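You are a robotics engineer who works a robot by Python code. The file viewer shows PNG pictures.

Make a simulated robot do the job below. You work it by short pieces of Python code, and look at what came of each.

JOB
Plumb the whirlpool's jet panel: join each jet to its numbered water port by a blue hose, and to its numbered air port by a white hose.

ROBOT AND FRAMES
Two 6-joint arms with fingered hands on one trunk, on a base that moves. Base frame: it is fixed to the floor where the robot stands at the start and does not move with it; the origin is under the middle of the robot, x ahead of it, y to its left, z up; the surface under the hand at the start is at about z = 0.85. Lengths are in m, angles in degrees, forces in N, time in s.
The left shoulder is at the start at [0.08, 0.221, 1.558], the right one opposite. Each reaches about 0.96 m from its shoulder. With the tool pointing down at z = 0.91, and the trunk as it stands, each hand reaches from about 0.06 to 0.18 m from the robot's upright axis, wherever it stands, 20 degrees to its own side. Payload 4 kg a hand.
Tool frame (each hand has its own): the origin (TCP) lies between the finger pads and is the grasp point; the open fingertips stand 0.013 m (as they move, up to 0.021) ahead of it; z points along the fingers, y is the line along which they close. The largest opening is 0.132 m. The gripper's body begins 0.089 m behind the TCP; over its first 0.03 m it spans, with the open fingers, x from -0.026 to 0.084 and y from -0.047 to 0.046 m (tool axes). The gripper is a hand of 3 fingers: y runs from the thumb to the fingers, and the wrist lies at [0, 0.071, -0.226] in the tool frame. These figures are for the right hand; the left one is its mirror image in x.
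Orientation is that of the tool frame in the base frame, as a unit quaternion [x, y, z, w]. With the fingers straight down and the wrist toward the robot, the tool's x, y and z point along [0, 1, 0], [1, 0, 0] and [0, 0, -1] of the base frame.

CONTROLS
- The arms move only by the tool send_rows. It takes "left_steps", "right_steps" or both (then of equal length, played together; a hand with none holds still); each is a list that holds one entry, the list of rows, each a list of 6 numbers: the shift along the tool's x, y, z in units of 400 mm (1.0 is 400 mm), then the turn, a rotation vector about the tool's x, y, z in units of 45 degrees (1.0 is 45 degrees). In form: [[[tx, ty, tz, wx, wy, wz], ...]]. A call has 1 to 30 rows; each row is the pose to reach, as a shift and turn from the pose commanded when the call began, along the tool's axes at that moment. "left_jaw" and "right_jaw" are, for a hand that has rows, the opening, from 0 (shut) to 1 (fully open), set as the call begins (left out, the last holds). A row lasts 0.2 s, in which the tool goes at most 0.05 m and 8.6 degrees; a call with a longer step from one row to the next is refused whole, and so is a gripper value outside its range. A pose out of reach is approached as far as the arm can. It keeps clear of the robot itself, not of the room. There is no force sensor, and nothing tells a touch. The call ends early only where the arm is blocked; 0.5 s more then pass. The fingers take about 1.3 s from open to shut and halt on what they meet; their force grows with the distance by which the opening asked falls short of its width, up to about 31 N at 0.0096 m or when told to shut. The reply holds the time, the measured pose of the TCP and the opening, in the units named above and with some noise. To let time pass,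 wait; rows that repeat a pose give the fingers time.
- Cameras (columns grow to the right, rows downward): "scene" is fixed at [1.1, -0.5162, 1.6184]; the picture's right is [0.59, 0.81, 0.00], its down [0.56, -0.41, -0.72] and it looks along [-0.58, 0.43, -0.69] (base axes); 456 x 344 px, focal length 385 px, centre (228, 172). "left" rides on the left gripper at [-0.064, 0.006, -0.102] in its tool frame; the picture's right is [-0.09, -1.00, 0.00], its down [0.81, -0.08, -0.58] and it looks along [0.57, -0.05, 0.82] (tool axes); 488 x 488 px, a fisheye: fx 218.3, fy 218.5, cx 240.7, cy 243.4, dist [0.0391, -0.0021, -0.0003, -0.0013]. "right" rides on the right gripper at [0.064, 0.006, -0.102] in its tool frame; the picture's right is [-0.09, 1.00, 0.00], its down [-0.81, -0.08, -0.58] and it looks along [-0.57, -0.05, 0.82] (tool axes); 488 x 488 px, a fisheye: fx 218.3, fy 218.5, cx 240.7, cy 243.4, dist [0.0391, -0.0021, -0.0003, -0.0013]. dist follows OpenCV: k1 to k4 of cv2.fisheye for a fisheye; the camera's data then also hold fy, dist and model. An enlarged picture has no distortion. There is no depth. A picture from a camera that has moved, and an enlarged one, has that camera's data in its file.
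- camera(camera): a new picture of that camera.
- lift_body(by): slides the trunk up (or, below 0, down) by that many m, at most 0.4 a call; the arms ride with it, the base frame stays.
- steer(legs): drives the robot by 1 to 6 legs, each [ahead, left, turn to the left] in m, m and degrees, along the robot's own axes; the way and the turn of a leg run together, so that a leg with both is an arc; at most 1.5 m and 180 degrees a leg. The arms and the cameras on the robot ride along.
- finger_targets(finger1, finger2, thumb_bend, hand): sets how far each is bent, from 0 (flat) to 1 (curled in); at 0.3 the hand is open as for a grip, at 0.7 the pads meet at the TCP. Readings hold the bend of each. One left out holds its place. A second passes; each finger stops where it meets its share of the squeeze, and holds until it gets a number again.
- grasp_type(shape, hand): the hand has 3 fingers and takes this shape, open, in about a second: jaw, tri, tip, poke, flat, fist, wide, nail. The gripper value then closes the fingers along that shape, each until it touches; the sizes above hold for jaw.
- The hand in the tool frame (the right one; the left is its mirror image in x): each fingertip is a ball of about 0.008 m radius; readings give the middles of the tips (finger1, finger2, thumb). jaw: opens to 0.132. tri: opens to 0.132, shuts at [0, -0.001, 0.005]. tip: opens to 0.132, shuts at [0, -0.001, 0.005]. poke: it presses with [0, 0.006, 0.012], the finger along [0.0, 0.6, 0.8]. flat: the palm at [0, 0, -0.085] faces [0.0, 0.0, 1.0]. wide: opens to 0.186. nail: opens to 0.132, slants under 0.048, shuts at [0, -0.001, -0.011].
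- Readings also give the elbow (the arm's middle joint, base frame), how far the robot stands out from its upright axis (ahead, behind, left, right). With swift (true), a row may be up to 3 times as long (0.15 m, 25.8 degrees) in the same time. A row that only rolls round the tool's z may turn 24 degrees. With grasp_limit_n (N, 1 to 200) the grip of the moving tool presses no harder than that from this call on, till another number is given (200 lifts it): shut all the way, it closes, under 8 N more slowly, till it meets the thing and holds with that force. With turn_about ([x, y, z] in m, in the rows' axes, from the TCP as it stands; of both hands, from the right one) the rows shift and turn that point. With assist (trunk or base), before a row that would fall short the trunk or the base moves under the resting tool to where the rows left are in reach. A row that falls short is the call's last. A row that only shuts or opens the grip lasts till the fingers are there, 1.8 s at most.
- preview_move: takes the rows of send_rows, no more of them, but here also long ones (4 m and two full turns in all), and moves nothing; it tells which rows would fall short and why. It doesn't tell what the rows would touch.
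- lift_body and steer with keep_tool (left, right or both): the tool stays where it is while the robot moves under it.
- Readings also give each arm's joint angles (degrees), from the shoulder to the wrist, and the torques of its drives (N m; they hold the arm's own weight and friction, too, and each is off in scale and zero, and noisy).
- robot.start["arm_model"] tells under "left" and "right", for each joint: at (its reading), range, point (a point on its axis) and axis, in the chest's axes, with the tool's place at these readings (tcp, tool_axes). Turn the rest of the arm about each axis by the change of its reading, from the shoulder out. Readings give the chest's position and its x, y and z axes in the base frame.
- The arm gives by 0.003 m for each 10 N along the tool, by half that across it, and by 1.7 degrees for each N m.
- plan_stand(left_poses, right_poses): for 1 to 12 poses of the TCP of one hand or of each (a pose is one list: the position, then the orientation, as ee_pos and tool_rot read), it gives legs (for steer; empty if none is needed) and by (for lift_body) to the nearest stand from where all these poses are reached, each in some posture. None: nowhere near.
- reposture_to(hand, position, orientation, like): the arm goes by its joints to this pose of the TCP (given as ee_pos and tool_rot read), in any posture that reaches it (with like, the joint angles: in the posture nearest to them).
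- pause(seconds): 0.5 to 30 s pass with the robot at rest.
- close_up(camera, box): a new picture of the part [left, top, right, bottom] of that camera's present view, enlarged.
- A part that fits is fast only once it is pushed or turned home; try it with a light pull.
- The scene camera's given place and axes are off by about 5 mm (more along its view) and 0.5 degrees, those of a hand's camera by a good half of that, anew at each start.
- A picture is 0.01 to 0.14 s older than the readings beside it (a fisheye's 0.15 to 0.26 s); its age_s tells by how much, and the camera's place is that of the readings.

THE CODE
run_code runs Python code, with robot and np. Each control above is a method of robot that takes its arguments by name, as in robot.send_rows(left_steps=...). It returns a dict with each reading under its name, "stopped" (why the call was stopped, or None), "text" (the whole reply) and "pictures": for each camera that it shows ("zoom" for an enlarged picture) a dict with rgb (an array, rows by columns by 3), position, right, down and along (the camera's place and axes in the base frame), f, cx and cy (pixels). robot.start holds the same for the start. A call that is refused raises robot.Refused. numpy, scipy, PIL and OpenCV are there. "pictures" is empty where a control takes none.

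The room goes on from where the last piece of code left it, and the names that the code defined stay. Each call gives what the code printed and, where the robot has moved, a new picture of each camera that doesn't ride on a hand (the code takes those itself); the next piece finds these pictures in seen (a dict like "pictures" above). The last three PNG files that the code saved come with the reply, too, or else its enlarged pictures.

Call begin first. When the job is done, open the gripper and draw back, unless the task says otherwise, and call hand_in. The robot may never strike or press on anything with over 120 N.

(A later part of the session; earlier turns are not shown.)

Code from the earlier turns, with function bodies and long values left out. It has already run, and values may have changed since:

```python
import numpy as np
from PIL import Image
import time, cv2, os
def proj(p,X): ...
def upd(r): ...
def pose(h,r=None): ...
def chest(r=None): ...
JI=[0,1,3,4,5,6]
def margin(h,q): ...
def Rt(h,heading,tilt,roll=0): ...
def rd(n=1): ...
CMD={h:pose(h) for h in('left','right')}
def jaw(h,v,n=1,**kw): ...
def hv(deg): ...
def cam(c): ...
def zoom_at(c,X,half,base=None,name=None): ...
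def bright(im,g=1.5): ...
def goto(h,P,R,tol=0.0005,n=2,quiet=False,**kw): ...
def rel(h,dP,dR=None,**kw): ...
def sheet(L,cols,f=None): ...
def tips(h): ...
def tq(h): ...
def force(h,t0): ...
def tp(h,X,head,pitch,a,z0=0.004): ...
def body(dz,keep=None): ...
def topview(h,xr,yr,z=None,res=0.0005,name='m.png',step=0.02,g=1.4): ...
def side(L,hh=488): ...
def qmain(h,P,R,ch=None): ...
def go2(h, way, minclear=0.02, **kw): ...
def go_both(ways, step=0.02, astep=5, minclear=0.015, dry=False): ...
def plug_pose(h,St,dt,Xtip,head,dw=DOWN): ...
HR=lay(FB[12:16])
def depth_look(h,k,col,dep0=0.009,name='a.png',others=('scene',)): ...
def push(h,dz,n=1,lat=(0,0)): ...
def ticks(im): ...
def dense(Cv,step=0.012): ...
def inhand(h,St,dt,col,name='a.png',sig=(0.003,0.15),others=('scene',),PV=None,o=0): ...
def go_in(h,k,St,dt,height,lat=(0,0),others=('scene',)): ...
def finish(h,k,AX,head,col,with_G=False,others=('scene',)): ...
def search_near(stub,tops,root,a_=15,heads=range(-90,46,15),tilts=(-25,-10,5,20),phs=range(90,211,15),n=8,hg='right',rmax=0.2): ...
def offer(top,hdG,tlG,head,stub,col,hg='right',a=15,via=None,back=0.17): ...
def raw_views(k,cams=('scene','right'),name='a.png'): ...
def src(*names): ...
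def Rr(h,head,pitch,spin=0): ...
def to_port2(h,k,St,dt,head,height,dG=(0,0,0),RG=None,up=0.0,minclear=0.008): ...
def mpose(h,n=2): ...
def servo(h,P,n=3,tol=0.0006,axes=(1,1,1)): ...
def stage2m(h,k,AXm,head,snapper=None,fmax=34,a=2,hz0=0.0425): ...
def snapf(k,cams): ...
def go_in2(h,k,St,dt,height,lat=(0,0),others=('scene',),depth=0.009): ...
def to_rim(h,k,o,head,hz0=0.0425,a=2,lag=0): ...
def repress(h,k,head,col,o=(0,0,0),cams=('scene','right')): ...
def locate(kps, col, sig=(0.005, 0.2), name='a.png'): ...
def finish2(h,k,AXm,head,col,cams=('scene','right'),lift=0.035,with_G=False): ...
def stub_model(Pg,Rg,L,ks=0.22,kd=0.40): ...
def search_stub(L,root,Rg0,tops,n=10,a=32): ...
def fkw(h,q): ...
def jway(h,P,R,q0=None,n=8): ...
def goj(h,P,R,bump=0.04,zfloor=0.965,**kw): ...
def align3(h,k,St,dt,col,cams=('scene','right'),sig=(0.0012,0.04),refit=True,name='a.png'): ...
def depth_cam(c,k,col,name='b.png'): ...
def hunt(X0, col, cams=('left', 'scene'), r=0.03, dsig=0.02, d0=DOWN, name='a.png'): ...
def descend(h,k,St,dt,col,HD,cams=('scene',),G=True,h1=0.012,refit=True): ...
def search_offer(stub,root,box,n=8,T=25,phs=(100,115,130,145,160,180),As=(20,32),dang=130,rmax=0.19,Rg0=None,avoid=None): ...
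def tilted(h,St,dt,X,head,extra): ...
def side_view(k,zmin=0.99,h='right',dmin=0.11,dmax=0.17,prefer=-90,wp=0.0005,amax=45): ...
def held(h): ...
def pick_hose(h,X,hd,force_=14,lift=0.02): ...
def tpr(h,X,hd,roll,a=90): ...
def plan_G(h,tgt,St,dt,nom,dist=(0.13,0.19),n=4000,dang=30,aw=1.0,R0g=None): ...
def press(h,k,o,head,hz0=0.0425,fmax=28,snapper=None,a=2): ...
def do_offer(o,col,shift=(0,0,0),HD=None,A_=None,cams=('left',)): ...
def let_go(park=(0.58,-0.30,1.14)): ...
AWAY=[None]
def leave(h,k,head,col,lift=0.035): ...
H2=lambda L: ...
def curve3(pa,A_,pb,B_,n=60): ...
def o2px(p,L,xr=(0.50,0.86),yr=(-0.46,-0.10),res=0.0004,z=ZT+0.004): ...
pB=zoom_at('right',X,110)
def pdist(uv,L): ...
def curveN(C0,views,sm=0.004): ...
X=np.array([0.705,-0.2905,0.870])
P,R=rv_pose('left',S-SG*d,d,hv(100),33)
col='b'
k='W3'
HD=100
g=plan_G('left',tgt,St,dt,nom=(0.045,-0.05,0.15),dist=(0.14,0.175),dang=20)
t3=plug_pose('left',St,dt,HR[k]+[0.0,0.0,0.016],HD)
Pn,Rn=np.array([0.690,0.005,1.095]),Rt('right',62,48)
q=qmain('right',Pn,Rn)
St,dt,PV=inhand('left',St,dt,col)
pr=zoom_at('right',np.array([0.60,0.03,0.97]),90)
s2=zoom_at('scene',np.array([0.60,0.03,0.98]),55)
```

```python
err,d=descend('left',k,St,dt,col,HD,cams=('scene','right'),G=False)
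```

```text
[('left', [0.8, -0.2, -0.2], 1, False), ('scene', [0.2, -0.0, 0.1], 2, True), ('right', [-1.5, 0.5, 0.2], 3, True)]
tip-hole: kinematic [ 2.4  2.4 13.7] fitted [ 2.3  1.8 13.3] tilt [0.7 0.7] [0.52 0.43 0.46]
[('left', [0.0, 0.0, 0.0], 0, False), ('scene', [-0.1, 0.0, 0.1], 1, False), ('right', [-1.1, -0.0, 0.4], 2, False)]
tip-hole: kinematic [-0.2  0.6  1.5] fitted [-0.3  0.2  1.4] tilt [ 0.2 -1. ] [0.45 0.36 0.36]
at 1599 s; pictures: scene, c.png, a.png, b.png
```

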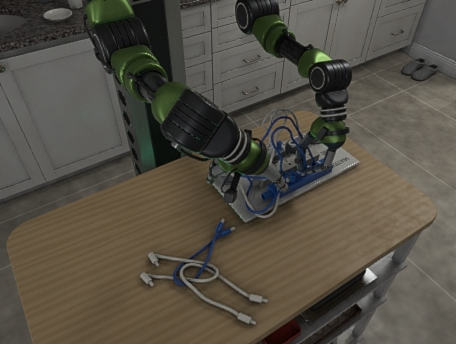

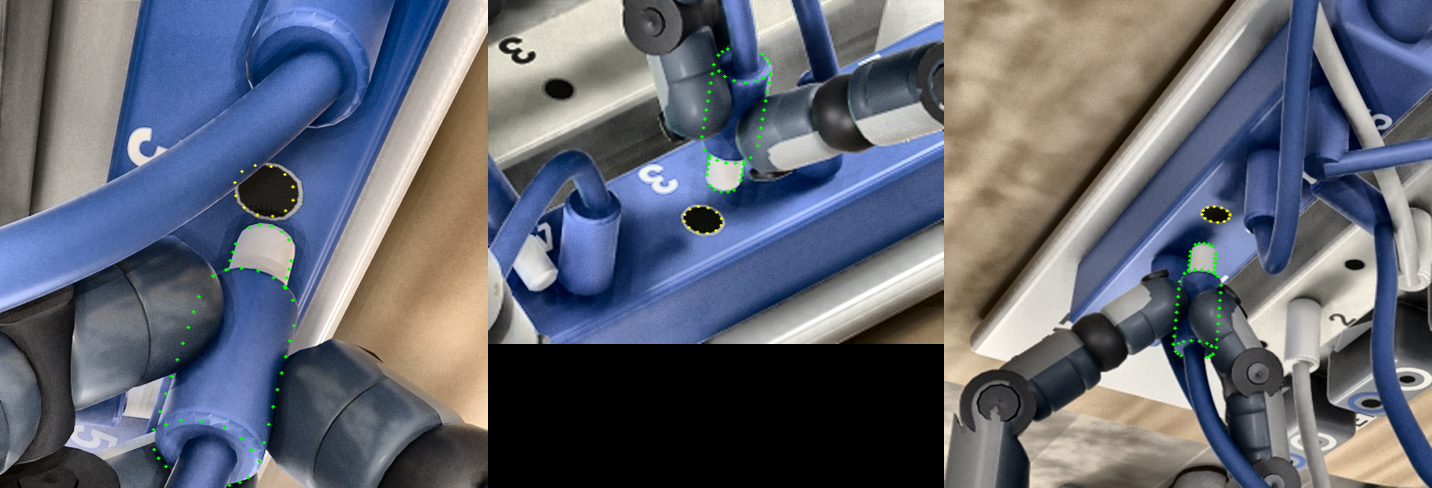

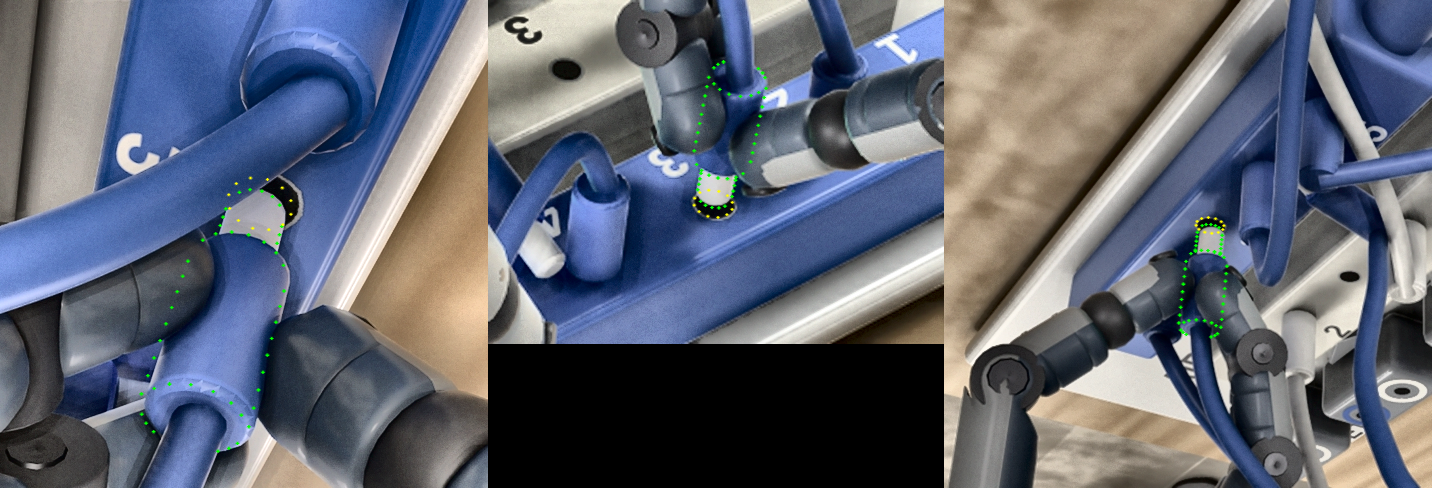

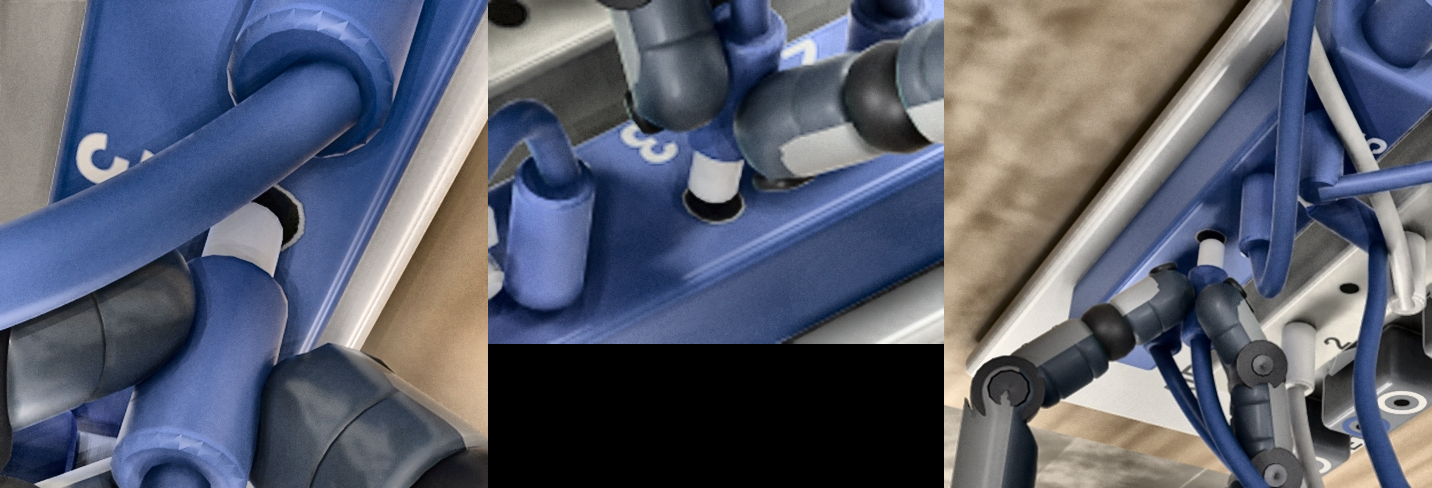

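```python
AXm=go_in2('left',k,St,dt,0.0018,lat=(0.0007,-0.0004),others=('scene','right'))
```

```text
stage1 (cmd, meas, F) [(1.5, 1.3, 0.5), (4.0, 3.6, 3.2), (6.5, 5.5, 5.0), (9.0, 7.6, 5.9)]
axis (measured) [ 0.2 -0.2  0.6]
at 1604 s; pictures: scene, b.png
```

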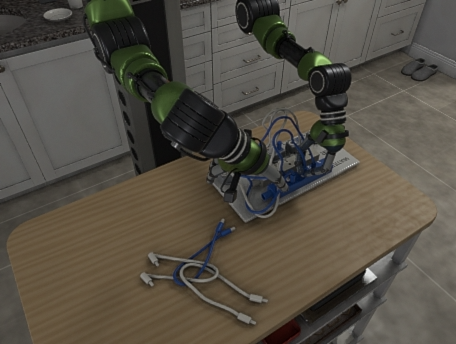

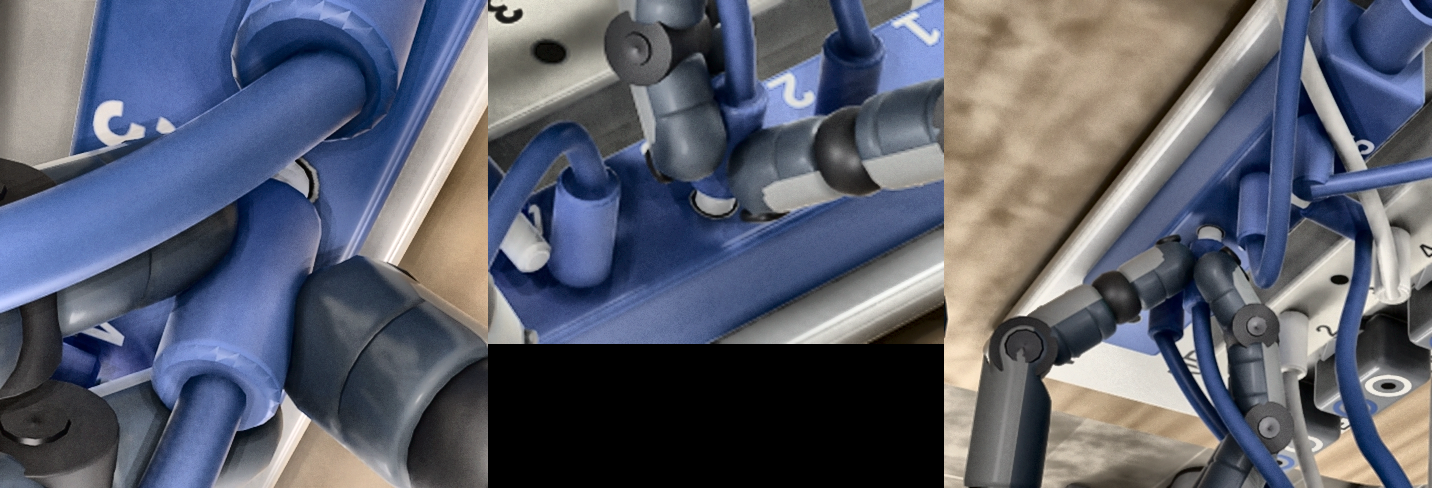

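```python
def leave(h,k,head,col,lift=0.035):
    aw=head if AWAY[0] is None else AWAY[0]; P,R=CMD[h]
    if isinstance(aw,str): go2(h,[(P+[0,0,0.025]+0.004*hv(head),R)],step=0.012,minclear=0.0,quiet=True)
    else: go2(h,[(P+[0,0,0.02]+0.01*hv(aw),R),(P+0.035*hv(aw)+[0,0,lift],R)],step=0.015,minclear=0.0,quiet=True)
    rd(); return depth_look(h,k,col,dep0=0.0115)
AWAY[0]='up'
r=finish2('left',k,AXm,HD,'b',cams=('scene','right'))
```

```text
servo [ 0.1 -0.3  0.3]
press (tips above face, F, x, y) [(38.5, 7.0, -0.0, -0.1), (36.7, 9.0, 0.8, -1.8), (34.5, 11.0, 0.6, 0.3), (33.9, 13.0, 0.5, 0.5), (30.5, 10.0, -0.7, 1.0), (29.0, 15.0, -0.3, -0.2), (26.5, 16.0, 1.3, -0.5)]
W3 shoulder above face 0.4 mm tilt [ 0.6 -1.3] [0.4  0.33] ['A1', 'W1', 'A3']
at 1622 s; pictures: scene, b.png, a.png
```

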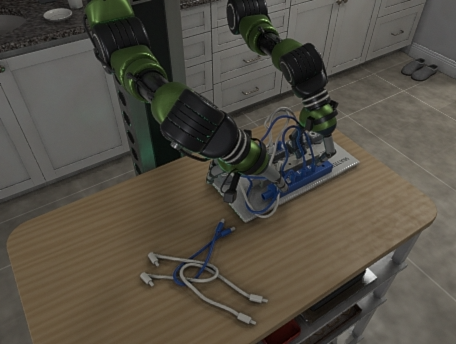

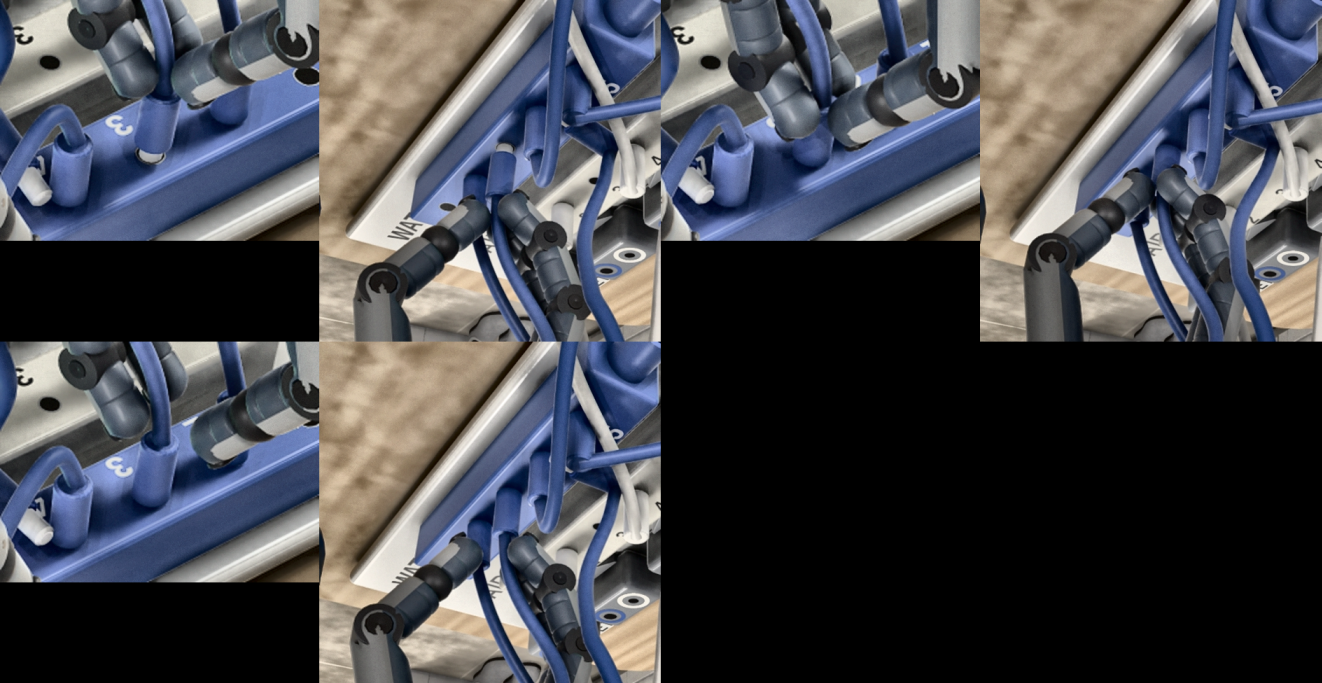

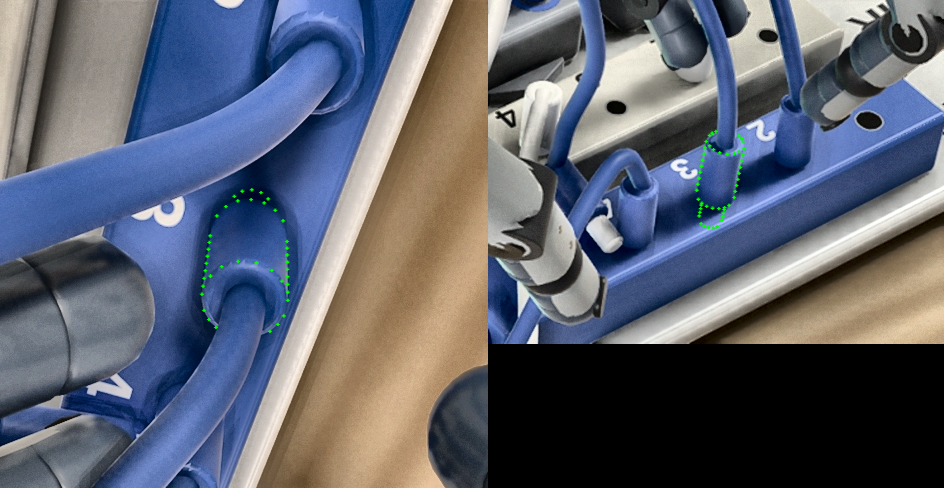

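```python
L=[]
for i in range(3):
    rel('left',[0.0,0,0.025],step=0.01); rd()
    L+=[bright(zoom_at('right',np.array([0.61,0.06,0.99]),60)['rgb'],1.3)]
Image.fromarray(side(L)).save('a.png'); print(pose('left')[0])
Image.fromarray(side([bright(cam('left')['rgb'],1.3),bright(zoom_at('scene',np.array([0.60,0.05,0.99]),55)['rgb'],1.3)])).save('b.png')
```

```text
[0.6327 0.0729 1.0374]
at 1627 s; pictures: scene, a.png, b.png
```

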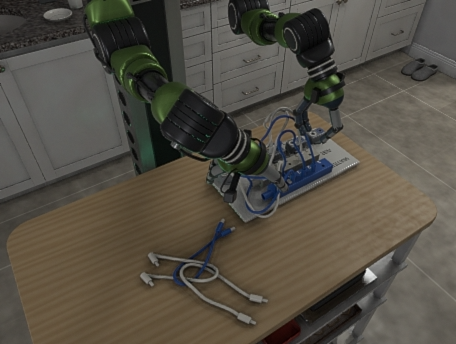

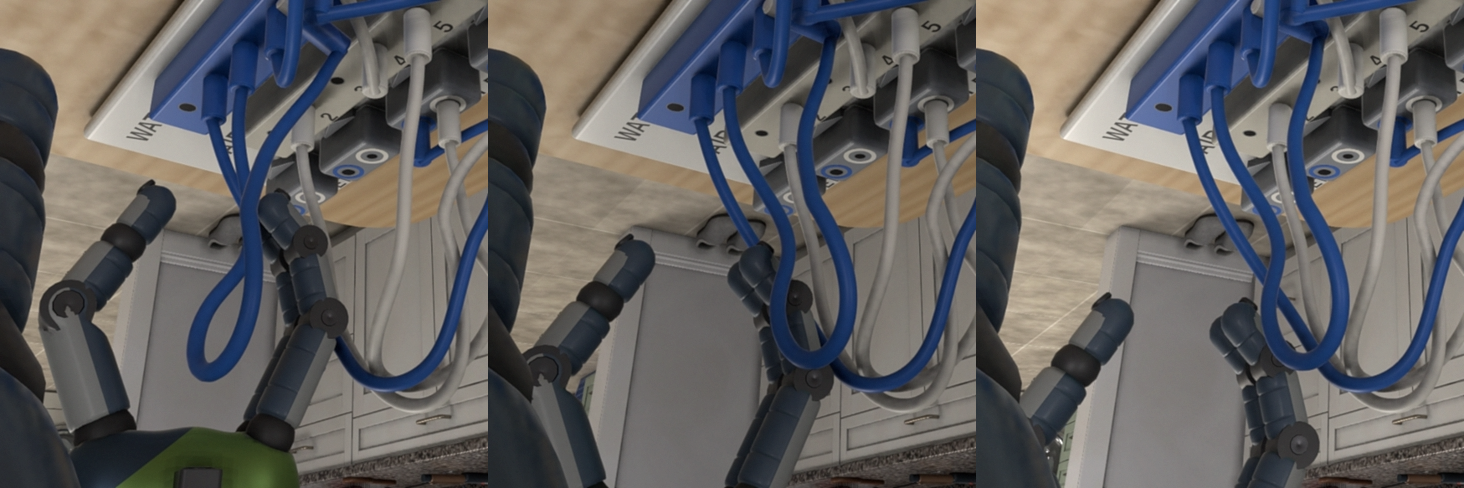

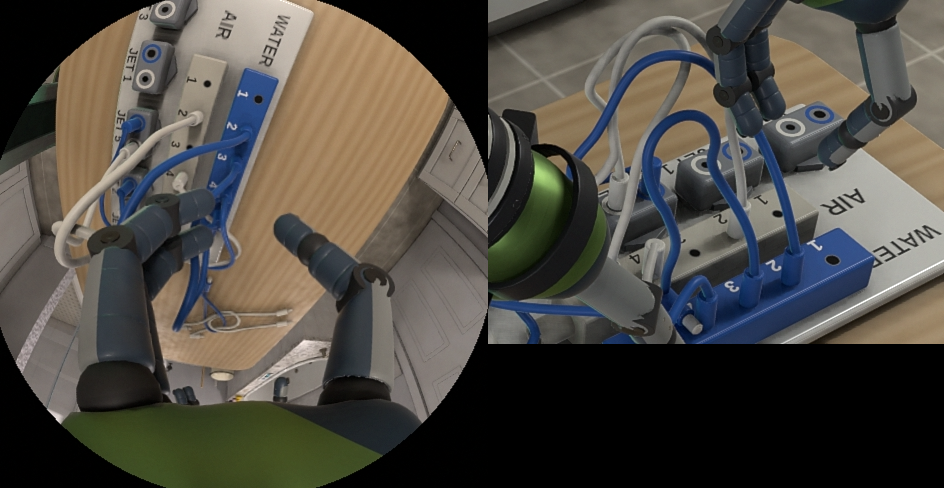

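```python
AWAY[0]=None
rel('left',[0.01,0.0,0.035],step=0.012); 
go2('left',[(CMD['left'][0]+[0.0,0.08,0.02],CMD['left'][1]),tp('left',[0.63,0.29,1.06],115,90,35)],jaw=0.25,step=0.025)
goj('right',np.array([0.63,-0.29,1.03]),Rt('right',0,25),jaw=1.0)
upd(robot.pause(seconds=0.8))
pA=topview('right',(0.52,0.88),(-0.46,-0.10),res=0.0004)
ps2=zoom_at('scene',np.array([0.69,-0.29,0.86]),75)
Image.fromarray(ticks(cv2.resize(bright(ps2['rgb'],1.3),None,fx=2,fy=2,interpolation=cv2.INTER_CUBIC))).save('b.png')
```

```text
left at [0.6287 0.2925 1.0617] err mm [-0.3  0.4 -1.6] ang 0.2 gap 0.0333 q [  20.   14.   99.   25.  -67. -162.]
right at [ 0.6287 -0.2904  1.0303] err mm [-1.3 -0.4  0.3] ang 0.3 gap 0.1313 q [ 17.  16.  94.  46. -97.  75.]
at 1636 s; pictures: scene, m.png, b.png
```

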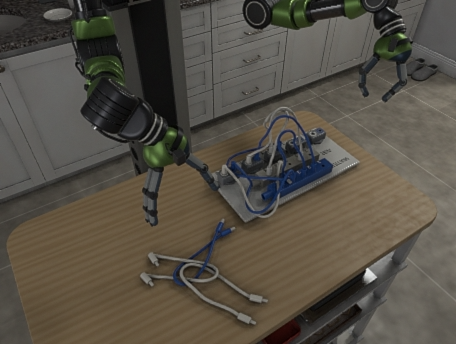

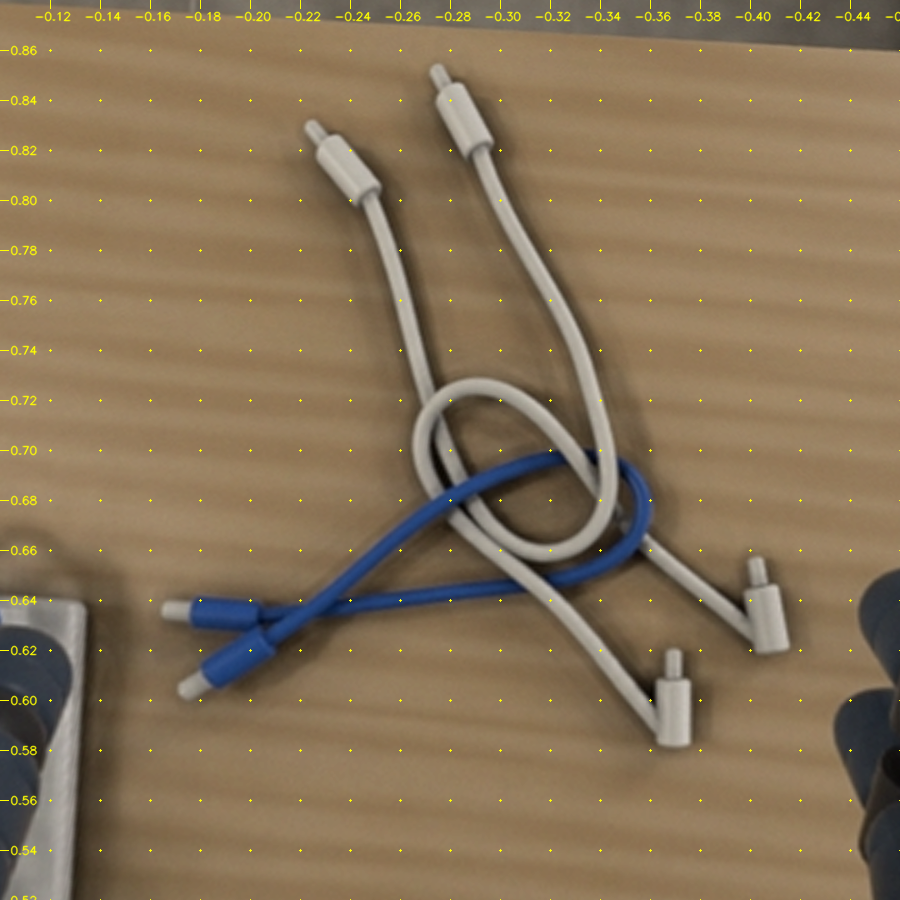

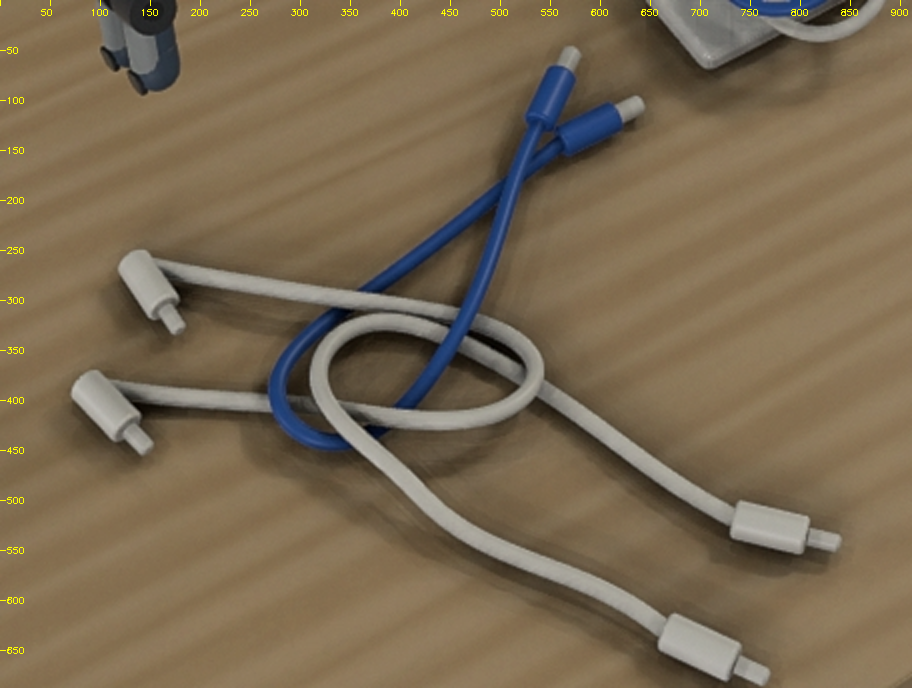

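```python
rel('left',[0,0,0.04]); body(-0.085)
X=np.array([0.742,-0.330,0.861]); P,R=tp('right',X+[0,0,0.045],18,0,90); q=qmain('right',*tp('right',X-[0,0,0.01],18,0,90)); print(np.round(q),margin('right',q))
goj('right',P,R,jaw=0.2,zfloor=0.89,bump=0.01); upd(robot.pause(seconds=0.6))
pB=zoom_at('right',X,90)
Image.fromarray(ticks(cv2.resize(bright(pB['rgb'],1.3),None,fx=2,fy=2,interpolation=cv2.INTER_CUBIC))).save('a.png')
```

```text
chest [0.003, 0.0002, 1.4236] None
Traceback (most recent call last):
  File "code308", line 2, in <module>
    X=np.array([0.742,-0.330,0.861]); P,R=tp('right',X+[0,0,0.045],18,0,90); q=qmain('right',*tp('right',X-[0,0,0.01],18,0,90)); print(np.round(q),margin('right',q))
                                                                                                                                       ~~~~~~~~^^^
TypeError: loop of ufunc does not support argument 0 of type NoneType which has no callable rint method
at 1638 s; pictures: scene
```

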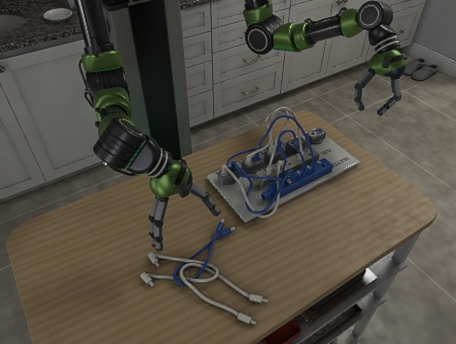

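```python
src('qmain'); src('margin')
for hd in (0,5,10,18):
    for dz in (0,0.03,0.06):
        for roll in (0,-10,10):
            q=qmain('right',*tpr('right',X+[0,0,dz-0.005],hd,roll))
            print(hd,dz,roll,None if q is None else (np.round(q[JI]).tolist(),round(margin('right',q))))
```

```text
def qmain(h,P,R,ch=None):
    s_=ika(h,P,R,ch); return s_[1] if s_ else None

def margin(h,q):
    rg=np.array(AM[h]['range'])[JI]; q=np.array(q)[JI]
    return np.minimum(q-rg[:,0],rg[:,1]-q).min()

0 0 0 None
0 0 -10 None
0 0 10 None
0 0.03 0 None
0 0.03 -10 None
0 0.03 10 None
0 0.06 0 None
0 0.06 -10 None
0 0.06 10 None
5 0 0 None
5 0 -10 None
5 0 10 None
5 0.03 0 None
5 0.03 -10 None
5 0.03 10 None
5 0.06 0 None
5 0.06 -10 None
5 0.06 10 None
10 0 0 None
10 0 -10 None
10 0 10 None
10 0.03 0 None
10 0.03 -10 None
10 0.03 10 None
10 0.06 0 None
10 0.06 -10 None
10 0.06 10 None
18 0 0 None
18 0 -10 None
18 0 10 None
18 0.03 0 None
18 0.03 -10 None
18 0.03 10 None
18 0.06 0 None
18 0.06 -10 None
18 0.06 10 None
at 1638 s; pictures: none, as the robot has not moved
```

```python
body(0.045)
X=np.array([0.665,-0.332,0.868]); P,R=tp('right',X+[0,0,0.05],-60,0,90); q=qmain('right',*tp('right',X-[0,0,0.01],-60,0,90)); print(np.round(q),margin('right',q))
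goj('right',P,R,jaw=0.3,zfloor=0.89,bump=0.01); upd(robot.pause(seconds=0.6))
pB=zoom_at('right',X+[0.02,0,0],100)
Image.fromarray(ticks(cv2.resize(bright(pB['rgb'],1.3),None,fx=2,fy=2,interpolation=cv2.INTER_CUBIC))).save('a.png')
```

```text
chest [0.0031, 0.0014, 1.469] None
[ 16.  28.   0.  57.  32. -59. 124.] 48.29036284074027
right at [ 0.6657 -0.3322  0.9242] err mm [ 0.7 -0.2  2.2] ang 0.3 gap 0.0397 q [ 16.  26.  72.  30. -69. 130.]
at 1643 s; pictures: scene, a.png
```

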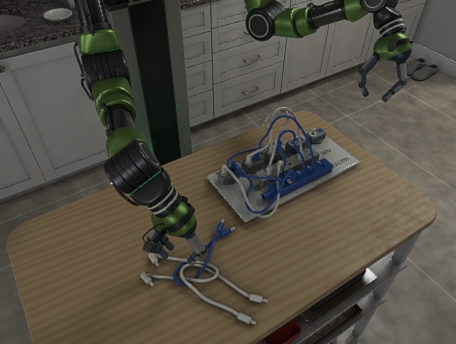

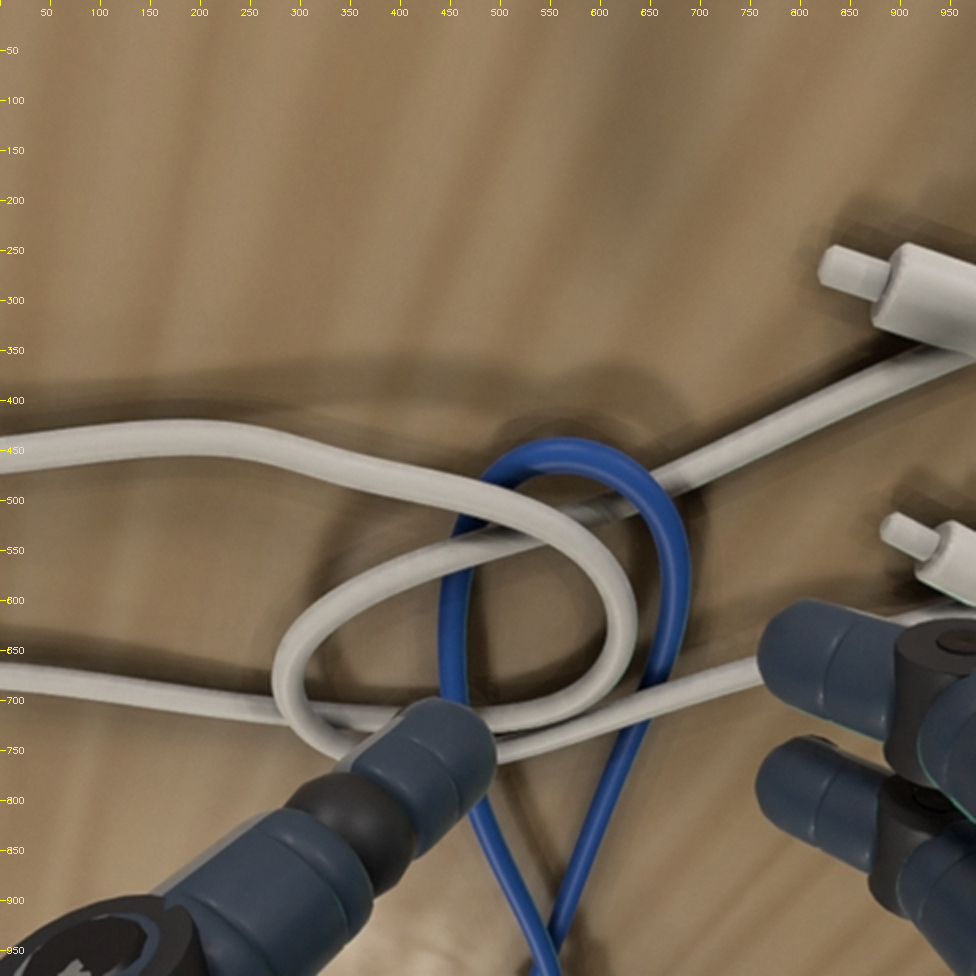

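```python
o2=lambda L:o2px(pA,L,xr=(0.52,0.88))
LA=[(482,150),(510,215),(560,300),(585,360),(603,430),(608,480),(595,525),(565,549),(530,553),(495,532),(465,490),(440,430),(415,350),(395,265),(370,200)]
V=[(pA,o2(LA)),(pB,H2([(-200,480),(0,455),(100,443),(200,437),(280,452),(380,478),(480,497),(550,525),(600,570),(622,620),(610,670),(565,707),(500,720),(400,718),(270,712),(130,693),(0,675),(-200,650)])),
   (ps2,H2([(662,625),(590,583),(520,560),(455,528),(400,475),(345,425),(320,385),(328,348),(360,326),(400,322),(450,337),(510,372),(580,415),(650,467),(730,515)]))]
C0=np.array([[0.88-v*0.0004,-0.10-u*0.0004,0.86] for u,v in LA[2:13]]); C0=dense(C0); C0=C0[np.linspace(0,len(C0)-1,22).astype(int)]
C=curveN(C0,V)
for i in range(1,len(C)-1): t=C[i+1]-C[i-1]; print(i,np.round(C[i],4),round(np.degrees(np.arctan2(t[1],t[0]))))
```

```text
1 [ 0.7518 -0.3267  0.8569] -158
2 [ 0.7424 -0.33    0.8591] -162
3 [ 0.733  -0.3329  0.8618] -165
4 [ 0.7233 -0.3352  0.8636] -167
5 [ 0.7134 -0.3375  0.8645] -167
6 [ 0.7036 -0.3397  0.8646] -170
7 [ 0.6937 -0.3409  0.8643] -177
8 [ 0.6839 -0.3407  0.8638] 171
9 [ 0.675  -0.338   0.8623] 154
10 [ 0.6675 -0.3328  0.8592] 139
11 [ 0.6616 -0.3265  0.8558] 117
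12 [ 0.6596 -0.3173  0.8537] 91
13 [ 0.6614 -0.3077  0.8532] 69
14 [ 0.6664 -0.2992  0.8535] 49
15 [ 0.6741 -0.293   0.8531] 37
16 [ 0.6823 -0.2874  0.8525] 30
17 [ 0.6913 -0.2831  0.8518] 24
18 [ 0.7006 -0.2792  0.8516] 22
19 [ 0.71   -0.2756  0.8519] 20
20 [ 0.7196 -0.2725  0.8529] 18
at 1643 s; pictures: none, as the robot has not moved
```

```python
X=np.array([0.722,-0.3355,0.861]); cc,CC=chest(); print(cc)
for dz in (-0.045,-0.08,-0.11,-0.14):
    for roll in (0,-8,8):
        r=[]
        for up in (0,0.05):
            q=qmain('right',*tpr('right',X+[0,0,up],12,roll),ch=(cc+[0,0,dz],CC))
            r.append(None if q is None else (np.round(q[JI]).tolist(),round(margin('right',q))))
        print(dz,roll,r)
```

```text
[ 0.0045 -0.0008  1.4689]
-0.045 0 [None, None]
-0.045 -8 [None, None]
-0.045 8 [None, None]
-0.08 0 [None, None]
-0.08 -8 [None, ([13.0, 55.0, 32.0, 29.0, -100.0, 67.0], 15)]
-0.08 8 [None, None]
-0.11 0 [None, ([16.0, 61.0, 24.0, 36.0, -103.0, 65.0], 12)]
-0.11 -8 [([13.0, 57.0, 24.0, 29.0, -95.0, 64.0], 20), ([13.0, 54.0, 39.0, 30.0, -106.0, 70.0], 9)]
-0.11 8 [None, None]
-0.14 0 [None, ([16.0, 58.0, 34.0, 37.0, -109.0, 70.0], 6)]
-0.14 -8 [([13.0, 54.0, 35.0, 29.0, -102.0, 68.0], 13), ([13.0, 54.0, 45.0, 31.0, -110.0, 73.0], 5)]
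-0.14 8 [None, None]
at 1643 s; pictures: none, as the robot has not moved
```

```python
go_both([{'left':(CMD['left'][0]+[0,0,0.06],CMD['left'][1]),'right':tpr('right',np.array([0.66,-0.33,1.02]),-25,-8)}],step=0.025,astep=6)
body(-0.11)
X=np.array([0.720,-0.3360,0.861]); P,R=tpr('right',X+[0,0,0.028],12,-8)
go2('right',[(P+[-0.02,0,0.012],R),(P,R)],jaw=0.014/0.132,step=0.015,astep=5); upd(robot.pause(seconds=0.6))
pC=zoom_at('right',X,70); im=bright(pC['rgb'],1.3)
for uv in proj(pC,C): cv2.circle(im,tuple(np.round(uv).astype(int)),2,(255,0,0),-1)
Image.fromarray(im).save('a.png'); print(tips('right'))
```

```text
both: rows 6 clear 0.431 margin 13 {'left': [20.0, 20.0, 107.0, 23.0, -81.0, -156.0], 'right': [14.0, 35.0, 74.0, 32.0, -100.0, 109.0]}
chest [0.0047, 0.0006, 1.3578] None
right at [ 0.7195 -0.3375  0.8931] err mm [-0.4 -2.   0.1] ang 0.2 gap 0.0135 q [  13.   52.   39.   30. -104.   68.]
[[ 0.7347 -0.3502  0.8894]
 [ 0.7114 -0.3545  0.8902]
 [ 0.7159 -0.3226  0.8862]]
at 1650 s; pictures: scene, a.png
```

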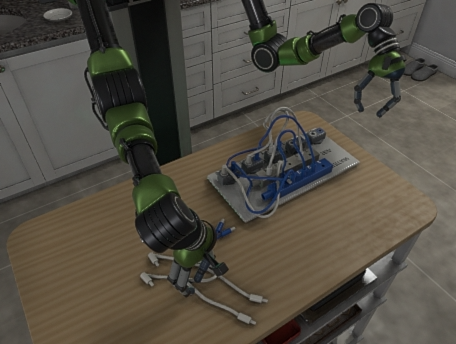

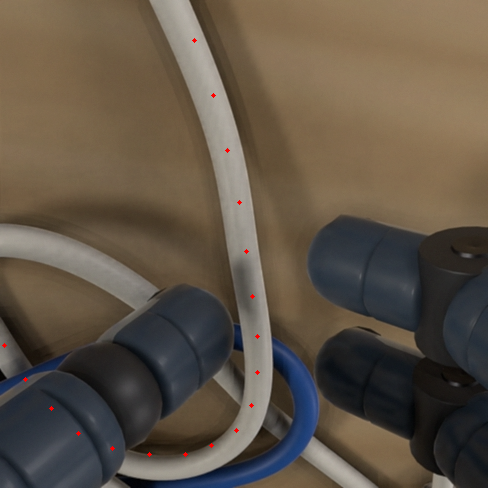

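```python
P,R=tpr('right',X+[0,0,0.006],12,-8); goto('right',P,R,step=0.01,quiet=True); t0=tq('right')
for i in range(5):
    push('right',0.002); F=force('right',t0)[2]; z=tips('right')[:,2]
    print(i,round(float(F),1),np.round(z,4))
    if z.min()<0.8588 or F>9: break
jaw('right',0.0,n=8,grasp_limit_n=11); print('closed %.4f'%held('right'),np.round(tips('right'),4))
rel('right',[-0.004,0,0.012],step=0.008); print('lifted %.4f'%held('right'))
Image.fromarray(side([bright(zoom_at('right',pose('right')[0],80)['rgb'],1.3),bright(zoom_at('scene',X,70)['rgb'],1.3)])).save('a.png')
```

```text
0 2.2 [0.8667 0.8674 0.864 ]
1 5.2 [0.866  0.8668 0.8646]
2 8.7 [0.8665 0.8671 0.8631]
3 12.8 [0.8659 0.8666 0.8627]
closed 0.0191 [[ 0.7319 -0.3377  0.8639]
 [ 0.7096 -0.3442  0.8625]
 [ 0.7173 -0.3222  0.8621]]
lifted 0.0183
at 1658 s; pictures: scene, a.png
```

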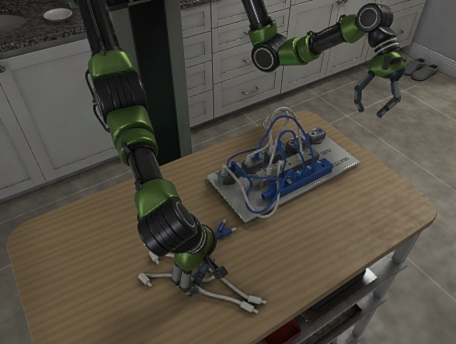

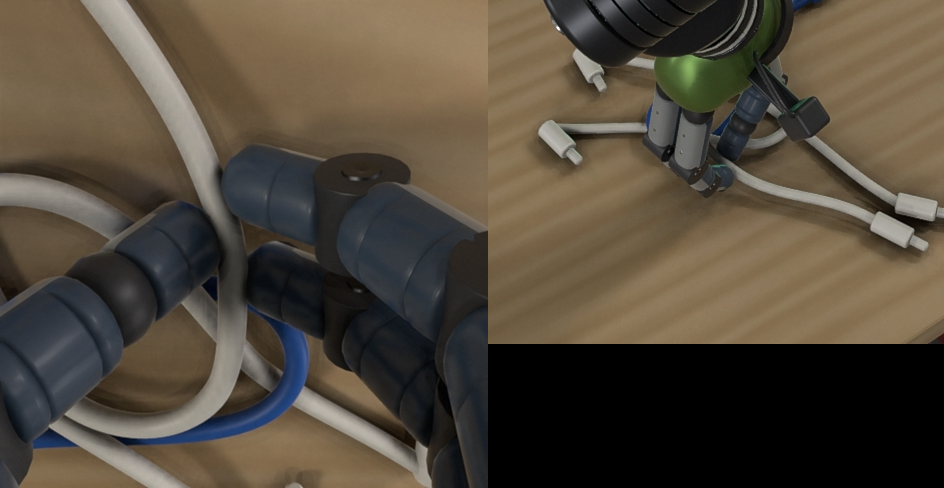

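```python
L=[]
for dP in ([-0.02,-0.005,0.02],[-0.06,-0.02,0.005],[-0.07,-0.025,0.0]):
    rel('right',dP,step=0.012); rd(); print('%.4f'%held('right'),pose('right')[0]); L.append(bright(zoom_at('scene',np.array([0.66,-0.31,0.88]),90)['rgb'],1.3))
Image.fromarray(sheet(L+[cv2.resize(bright(cam('right')['rgb'],1.3),(456,344))],2)).save('a.png')
```

```text
0.0183 [ 0.6947 -0.3399  0.8931]
check right rows 6 bad 3 margin 0 maxstep 4 q [  17.   36.   69.   32. -115.   73.]
Traceback (most recent call last):
  File "code315", line 3, in <module>
    rel('right',dP,step=0.012); rd(); print('%.4f'%held('right'),pose('right')[0]); L.append(bright(zoom_at('scene',np.array([0.66,-0.31,0.88]),90)['rgb'],1.3))
    ~~~^^^^^^^^^^^^^^^^^^^^^^^
  File "code26", line 3, in rel
    P,R=CMD[h]; return go(h,(P+np.asarray(dP,float),R if dR is None else dR@R),quiet=True,**kw)
                       ~~^^^^^^^^^^^^^^^^^^^^^^^^^^^^^^^^^^^^^^^^^^^^^^^^^^^^^^^^^^^^^^^^^^^^^^
  File "code15", line 8, in go
    check(h,rows); raise RuntimeError('path not feasible')
                   ^^^^^^^^^^^^^^^^^^^^^^^^^^^^^^^^^^^^^^^
RuntimeError: path not feasible
at 1660 s; pictures: scene, 3303_zoom.png
```

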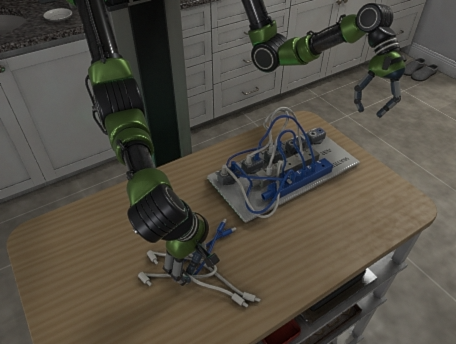

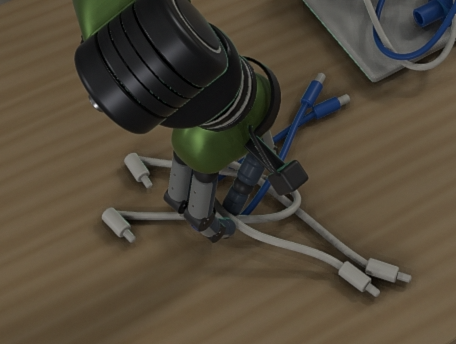

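```python
L=[]
body(0.05,keep='right')
rel('right',[-0.05,-0.015,0.0],step=0.012); L.append(bright(zoom_at('scene',np.array([0.66,-0.31,0.88]),90)['rgb'],1.3))
body(0.07,keep='right')
rel('right',[-0.08,-0.03,0.005],step=0.012); print('%.4f'%held('right'),pose('right')[0]); L.append(bright(zoom_at('scene',np.array([0.66,-0.31,0.88]),90)['rgb'],1.3))
Image.fromarray(side(L+[bright(cam('right')['rgb'],1.3)])).save('a.png')
```

```text
chest [0.0045, -0.0011, 1.4047] None
chest [0.0046, 0.0003, 1.4783] None
0.0183 [ 0.5641 -0.3839  0.897 ]
at 1669 s; pictures: scene, a.png
```

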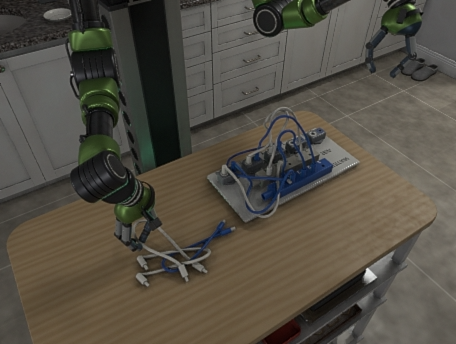

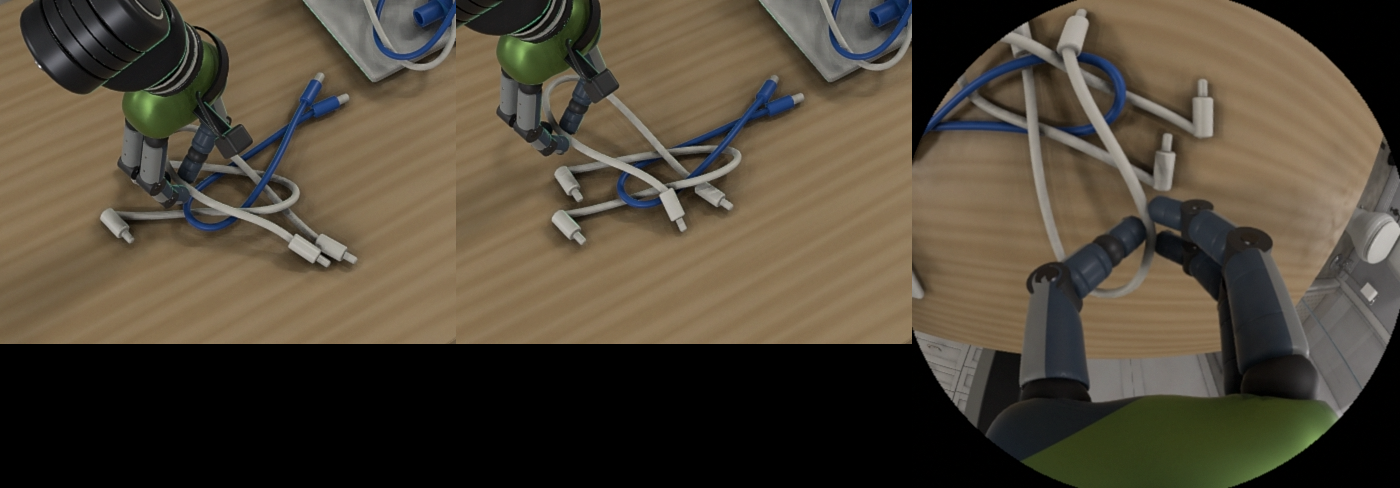

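```python
L=[]
rel('right',[-0.03,-0.01,0.0],step=0.012); body(0.032); L.append(bright(zoom_at('scene',np.array([0.60,-0.33,0.88]),90)['rgb'],1.3))
rel('right',[-0.04,-0.015,0.02],step=0.012); print('%.4f'%held('right'),pose('right')[0]); L.append(bright(zoom_at('scene',np.array([0.60,-0.33,0.88]),90)['rgb'],1.3))
Image.fromarray(side(L+[bright(cam('right')['rgb'],1.3)])).save('a.png')
```

```text
chest [0.0054, -0.0007, 1.5103] None
check right rows 4 bad 1 margin 0 maxstep 3 q [  28.   15.   85.   27. -115.   59.]
Traceback (most recent call last):
  File "code317", line 3, in <module>
    rel('right',[-0.04,-0.015,0.02],step=0.012); print('%.4f'%held('right'),pose('right')[0]); L.append(bright(zoom_at('scene',np.array([0.60,-0.33,0.88]),90)['rgb'],1.3))
    ~~~^^^^^^^^^^^^^^^^^^^^^^^^^^^^^^^^^^^^^^^^
  File "code26", line 3, in rel
    P,R=CMD[h]; return go(h,(P+np.asarray(dP,float),R if dR is None else dR@R),quiet=True,**kw)
                       ~~^^^^^^^^^^^^^^^^^^^^^^^^^^^^^^^^^^^^^^^^^^^^^^^^^^^^^^^^^^^^^^^^^^^^^^
  File "code15", line 8, in go
    check(h,rows); raise RuntimeError('path not feasible')
                   ^^^^^^^^^^^^^^^^^^^^^^^^^^^^^^^^^^^^^^^
RuntimeError: path not feasible
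at 1672 s; pictures: scene, 3318_zoom.png
```

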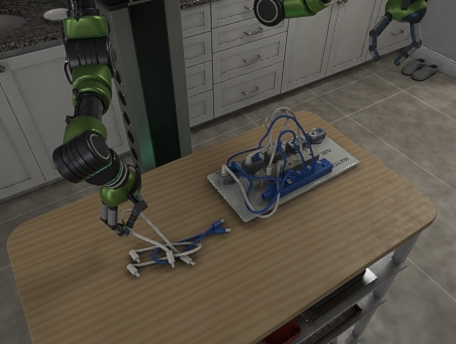

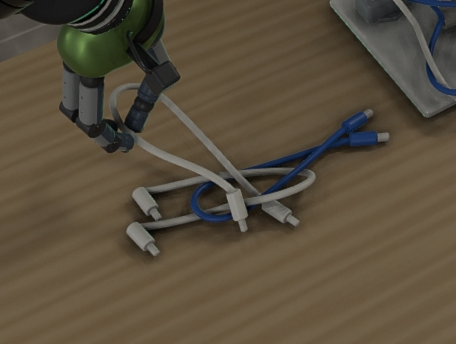

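```python
L=[]
for Pn,Rn in ((np.array([0.545,-0.39,0.98]),Rt('right',8,12)),(np.array([0.56,-0.38,1.04]),Rt('right',8,20)),(np.array([0.58,-0.36,1.10]),Rt('right',8,25))):
    go2('right',(Pn,Rn),step=0.012,astep=4,quiet=True); upd(robot.pause(seconds=0.5)); print('%.4f'%held('right')); L.append(bright(zoom_at('scene',np.array([0.60,-0.33,0.93]),90)['rgb'],1.3))
Image.fromarray(sheet(L+[cv2.resize(bright(cam('right')['rgb'],1.3),(456,344))],2)).save('a.png')
```

```text
0.0186
check right rows 6 bad 1 margin 0 maxstep 2 q [  30.   17.   94.   48. -115.   65.]
Traceback (most recent call last):
  File "code318", line 3, in <module>
    go2('right',(Pn,Rn),step=0.012,astep=4,quiet=True); upd(robot.pause(seconds=0.5)); print('%.4f'%held('right')); L.append(bright(zoom_at('scene',np.array([0.60,-0.33,0.93]),90)['rgb'],1.3))
    ~~~^^^^^^^^^^^^^^^^^^^^^^^^^^^^^^^^^^^^^^^^^^^^^^^
  File "code59", line 9, in go2
    return go(h,way,**kw)
  File "code15", line 8, in go
    check(h,rows); raise RuntimeError('path not feasible')
                   ^^^^^^^^^^^^^^^^^^^^^^^^^^^^^^^^^^^^^^^
RuntimeError: path not feasible
at 1674 s; pictures: scene, 3323_zoom.png
```

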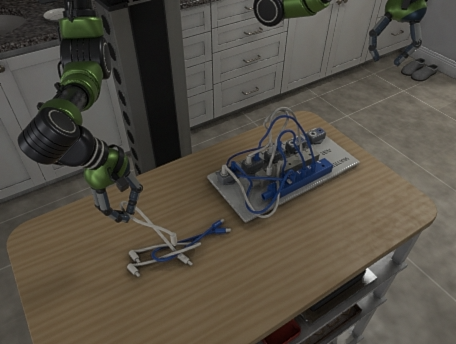

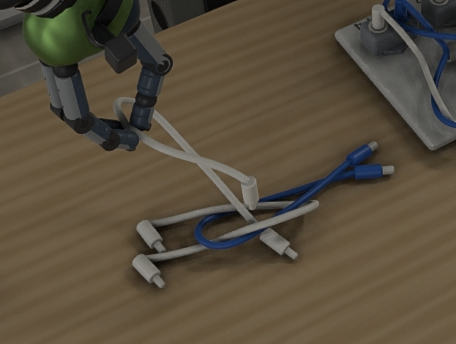

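```python
L=[]
for Pn,Rn in ((np.array([0.56,-0.38,1.04]),Rt('right',-5,28)),(np.array([0.58,-0.36,1.11]),Rt('right',-5,35))):
    go2('right',(Pn,Rn),step=0.012,astep=4,quiet=True); upd(robot.pause(seconds=0.5)); print('%.4f'%held('right')); L.append(bright(zoom_at('scene',np.array([0.60,-0.33,0.95]),90)['rgb'],1.3))
Image.fromarray(side(L+[bright(cam('right')['rgb'],1.3)])).save('a.png')
```

```text
0.0186
0.0186
at 1679 s; pictures: scene, a.png
```

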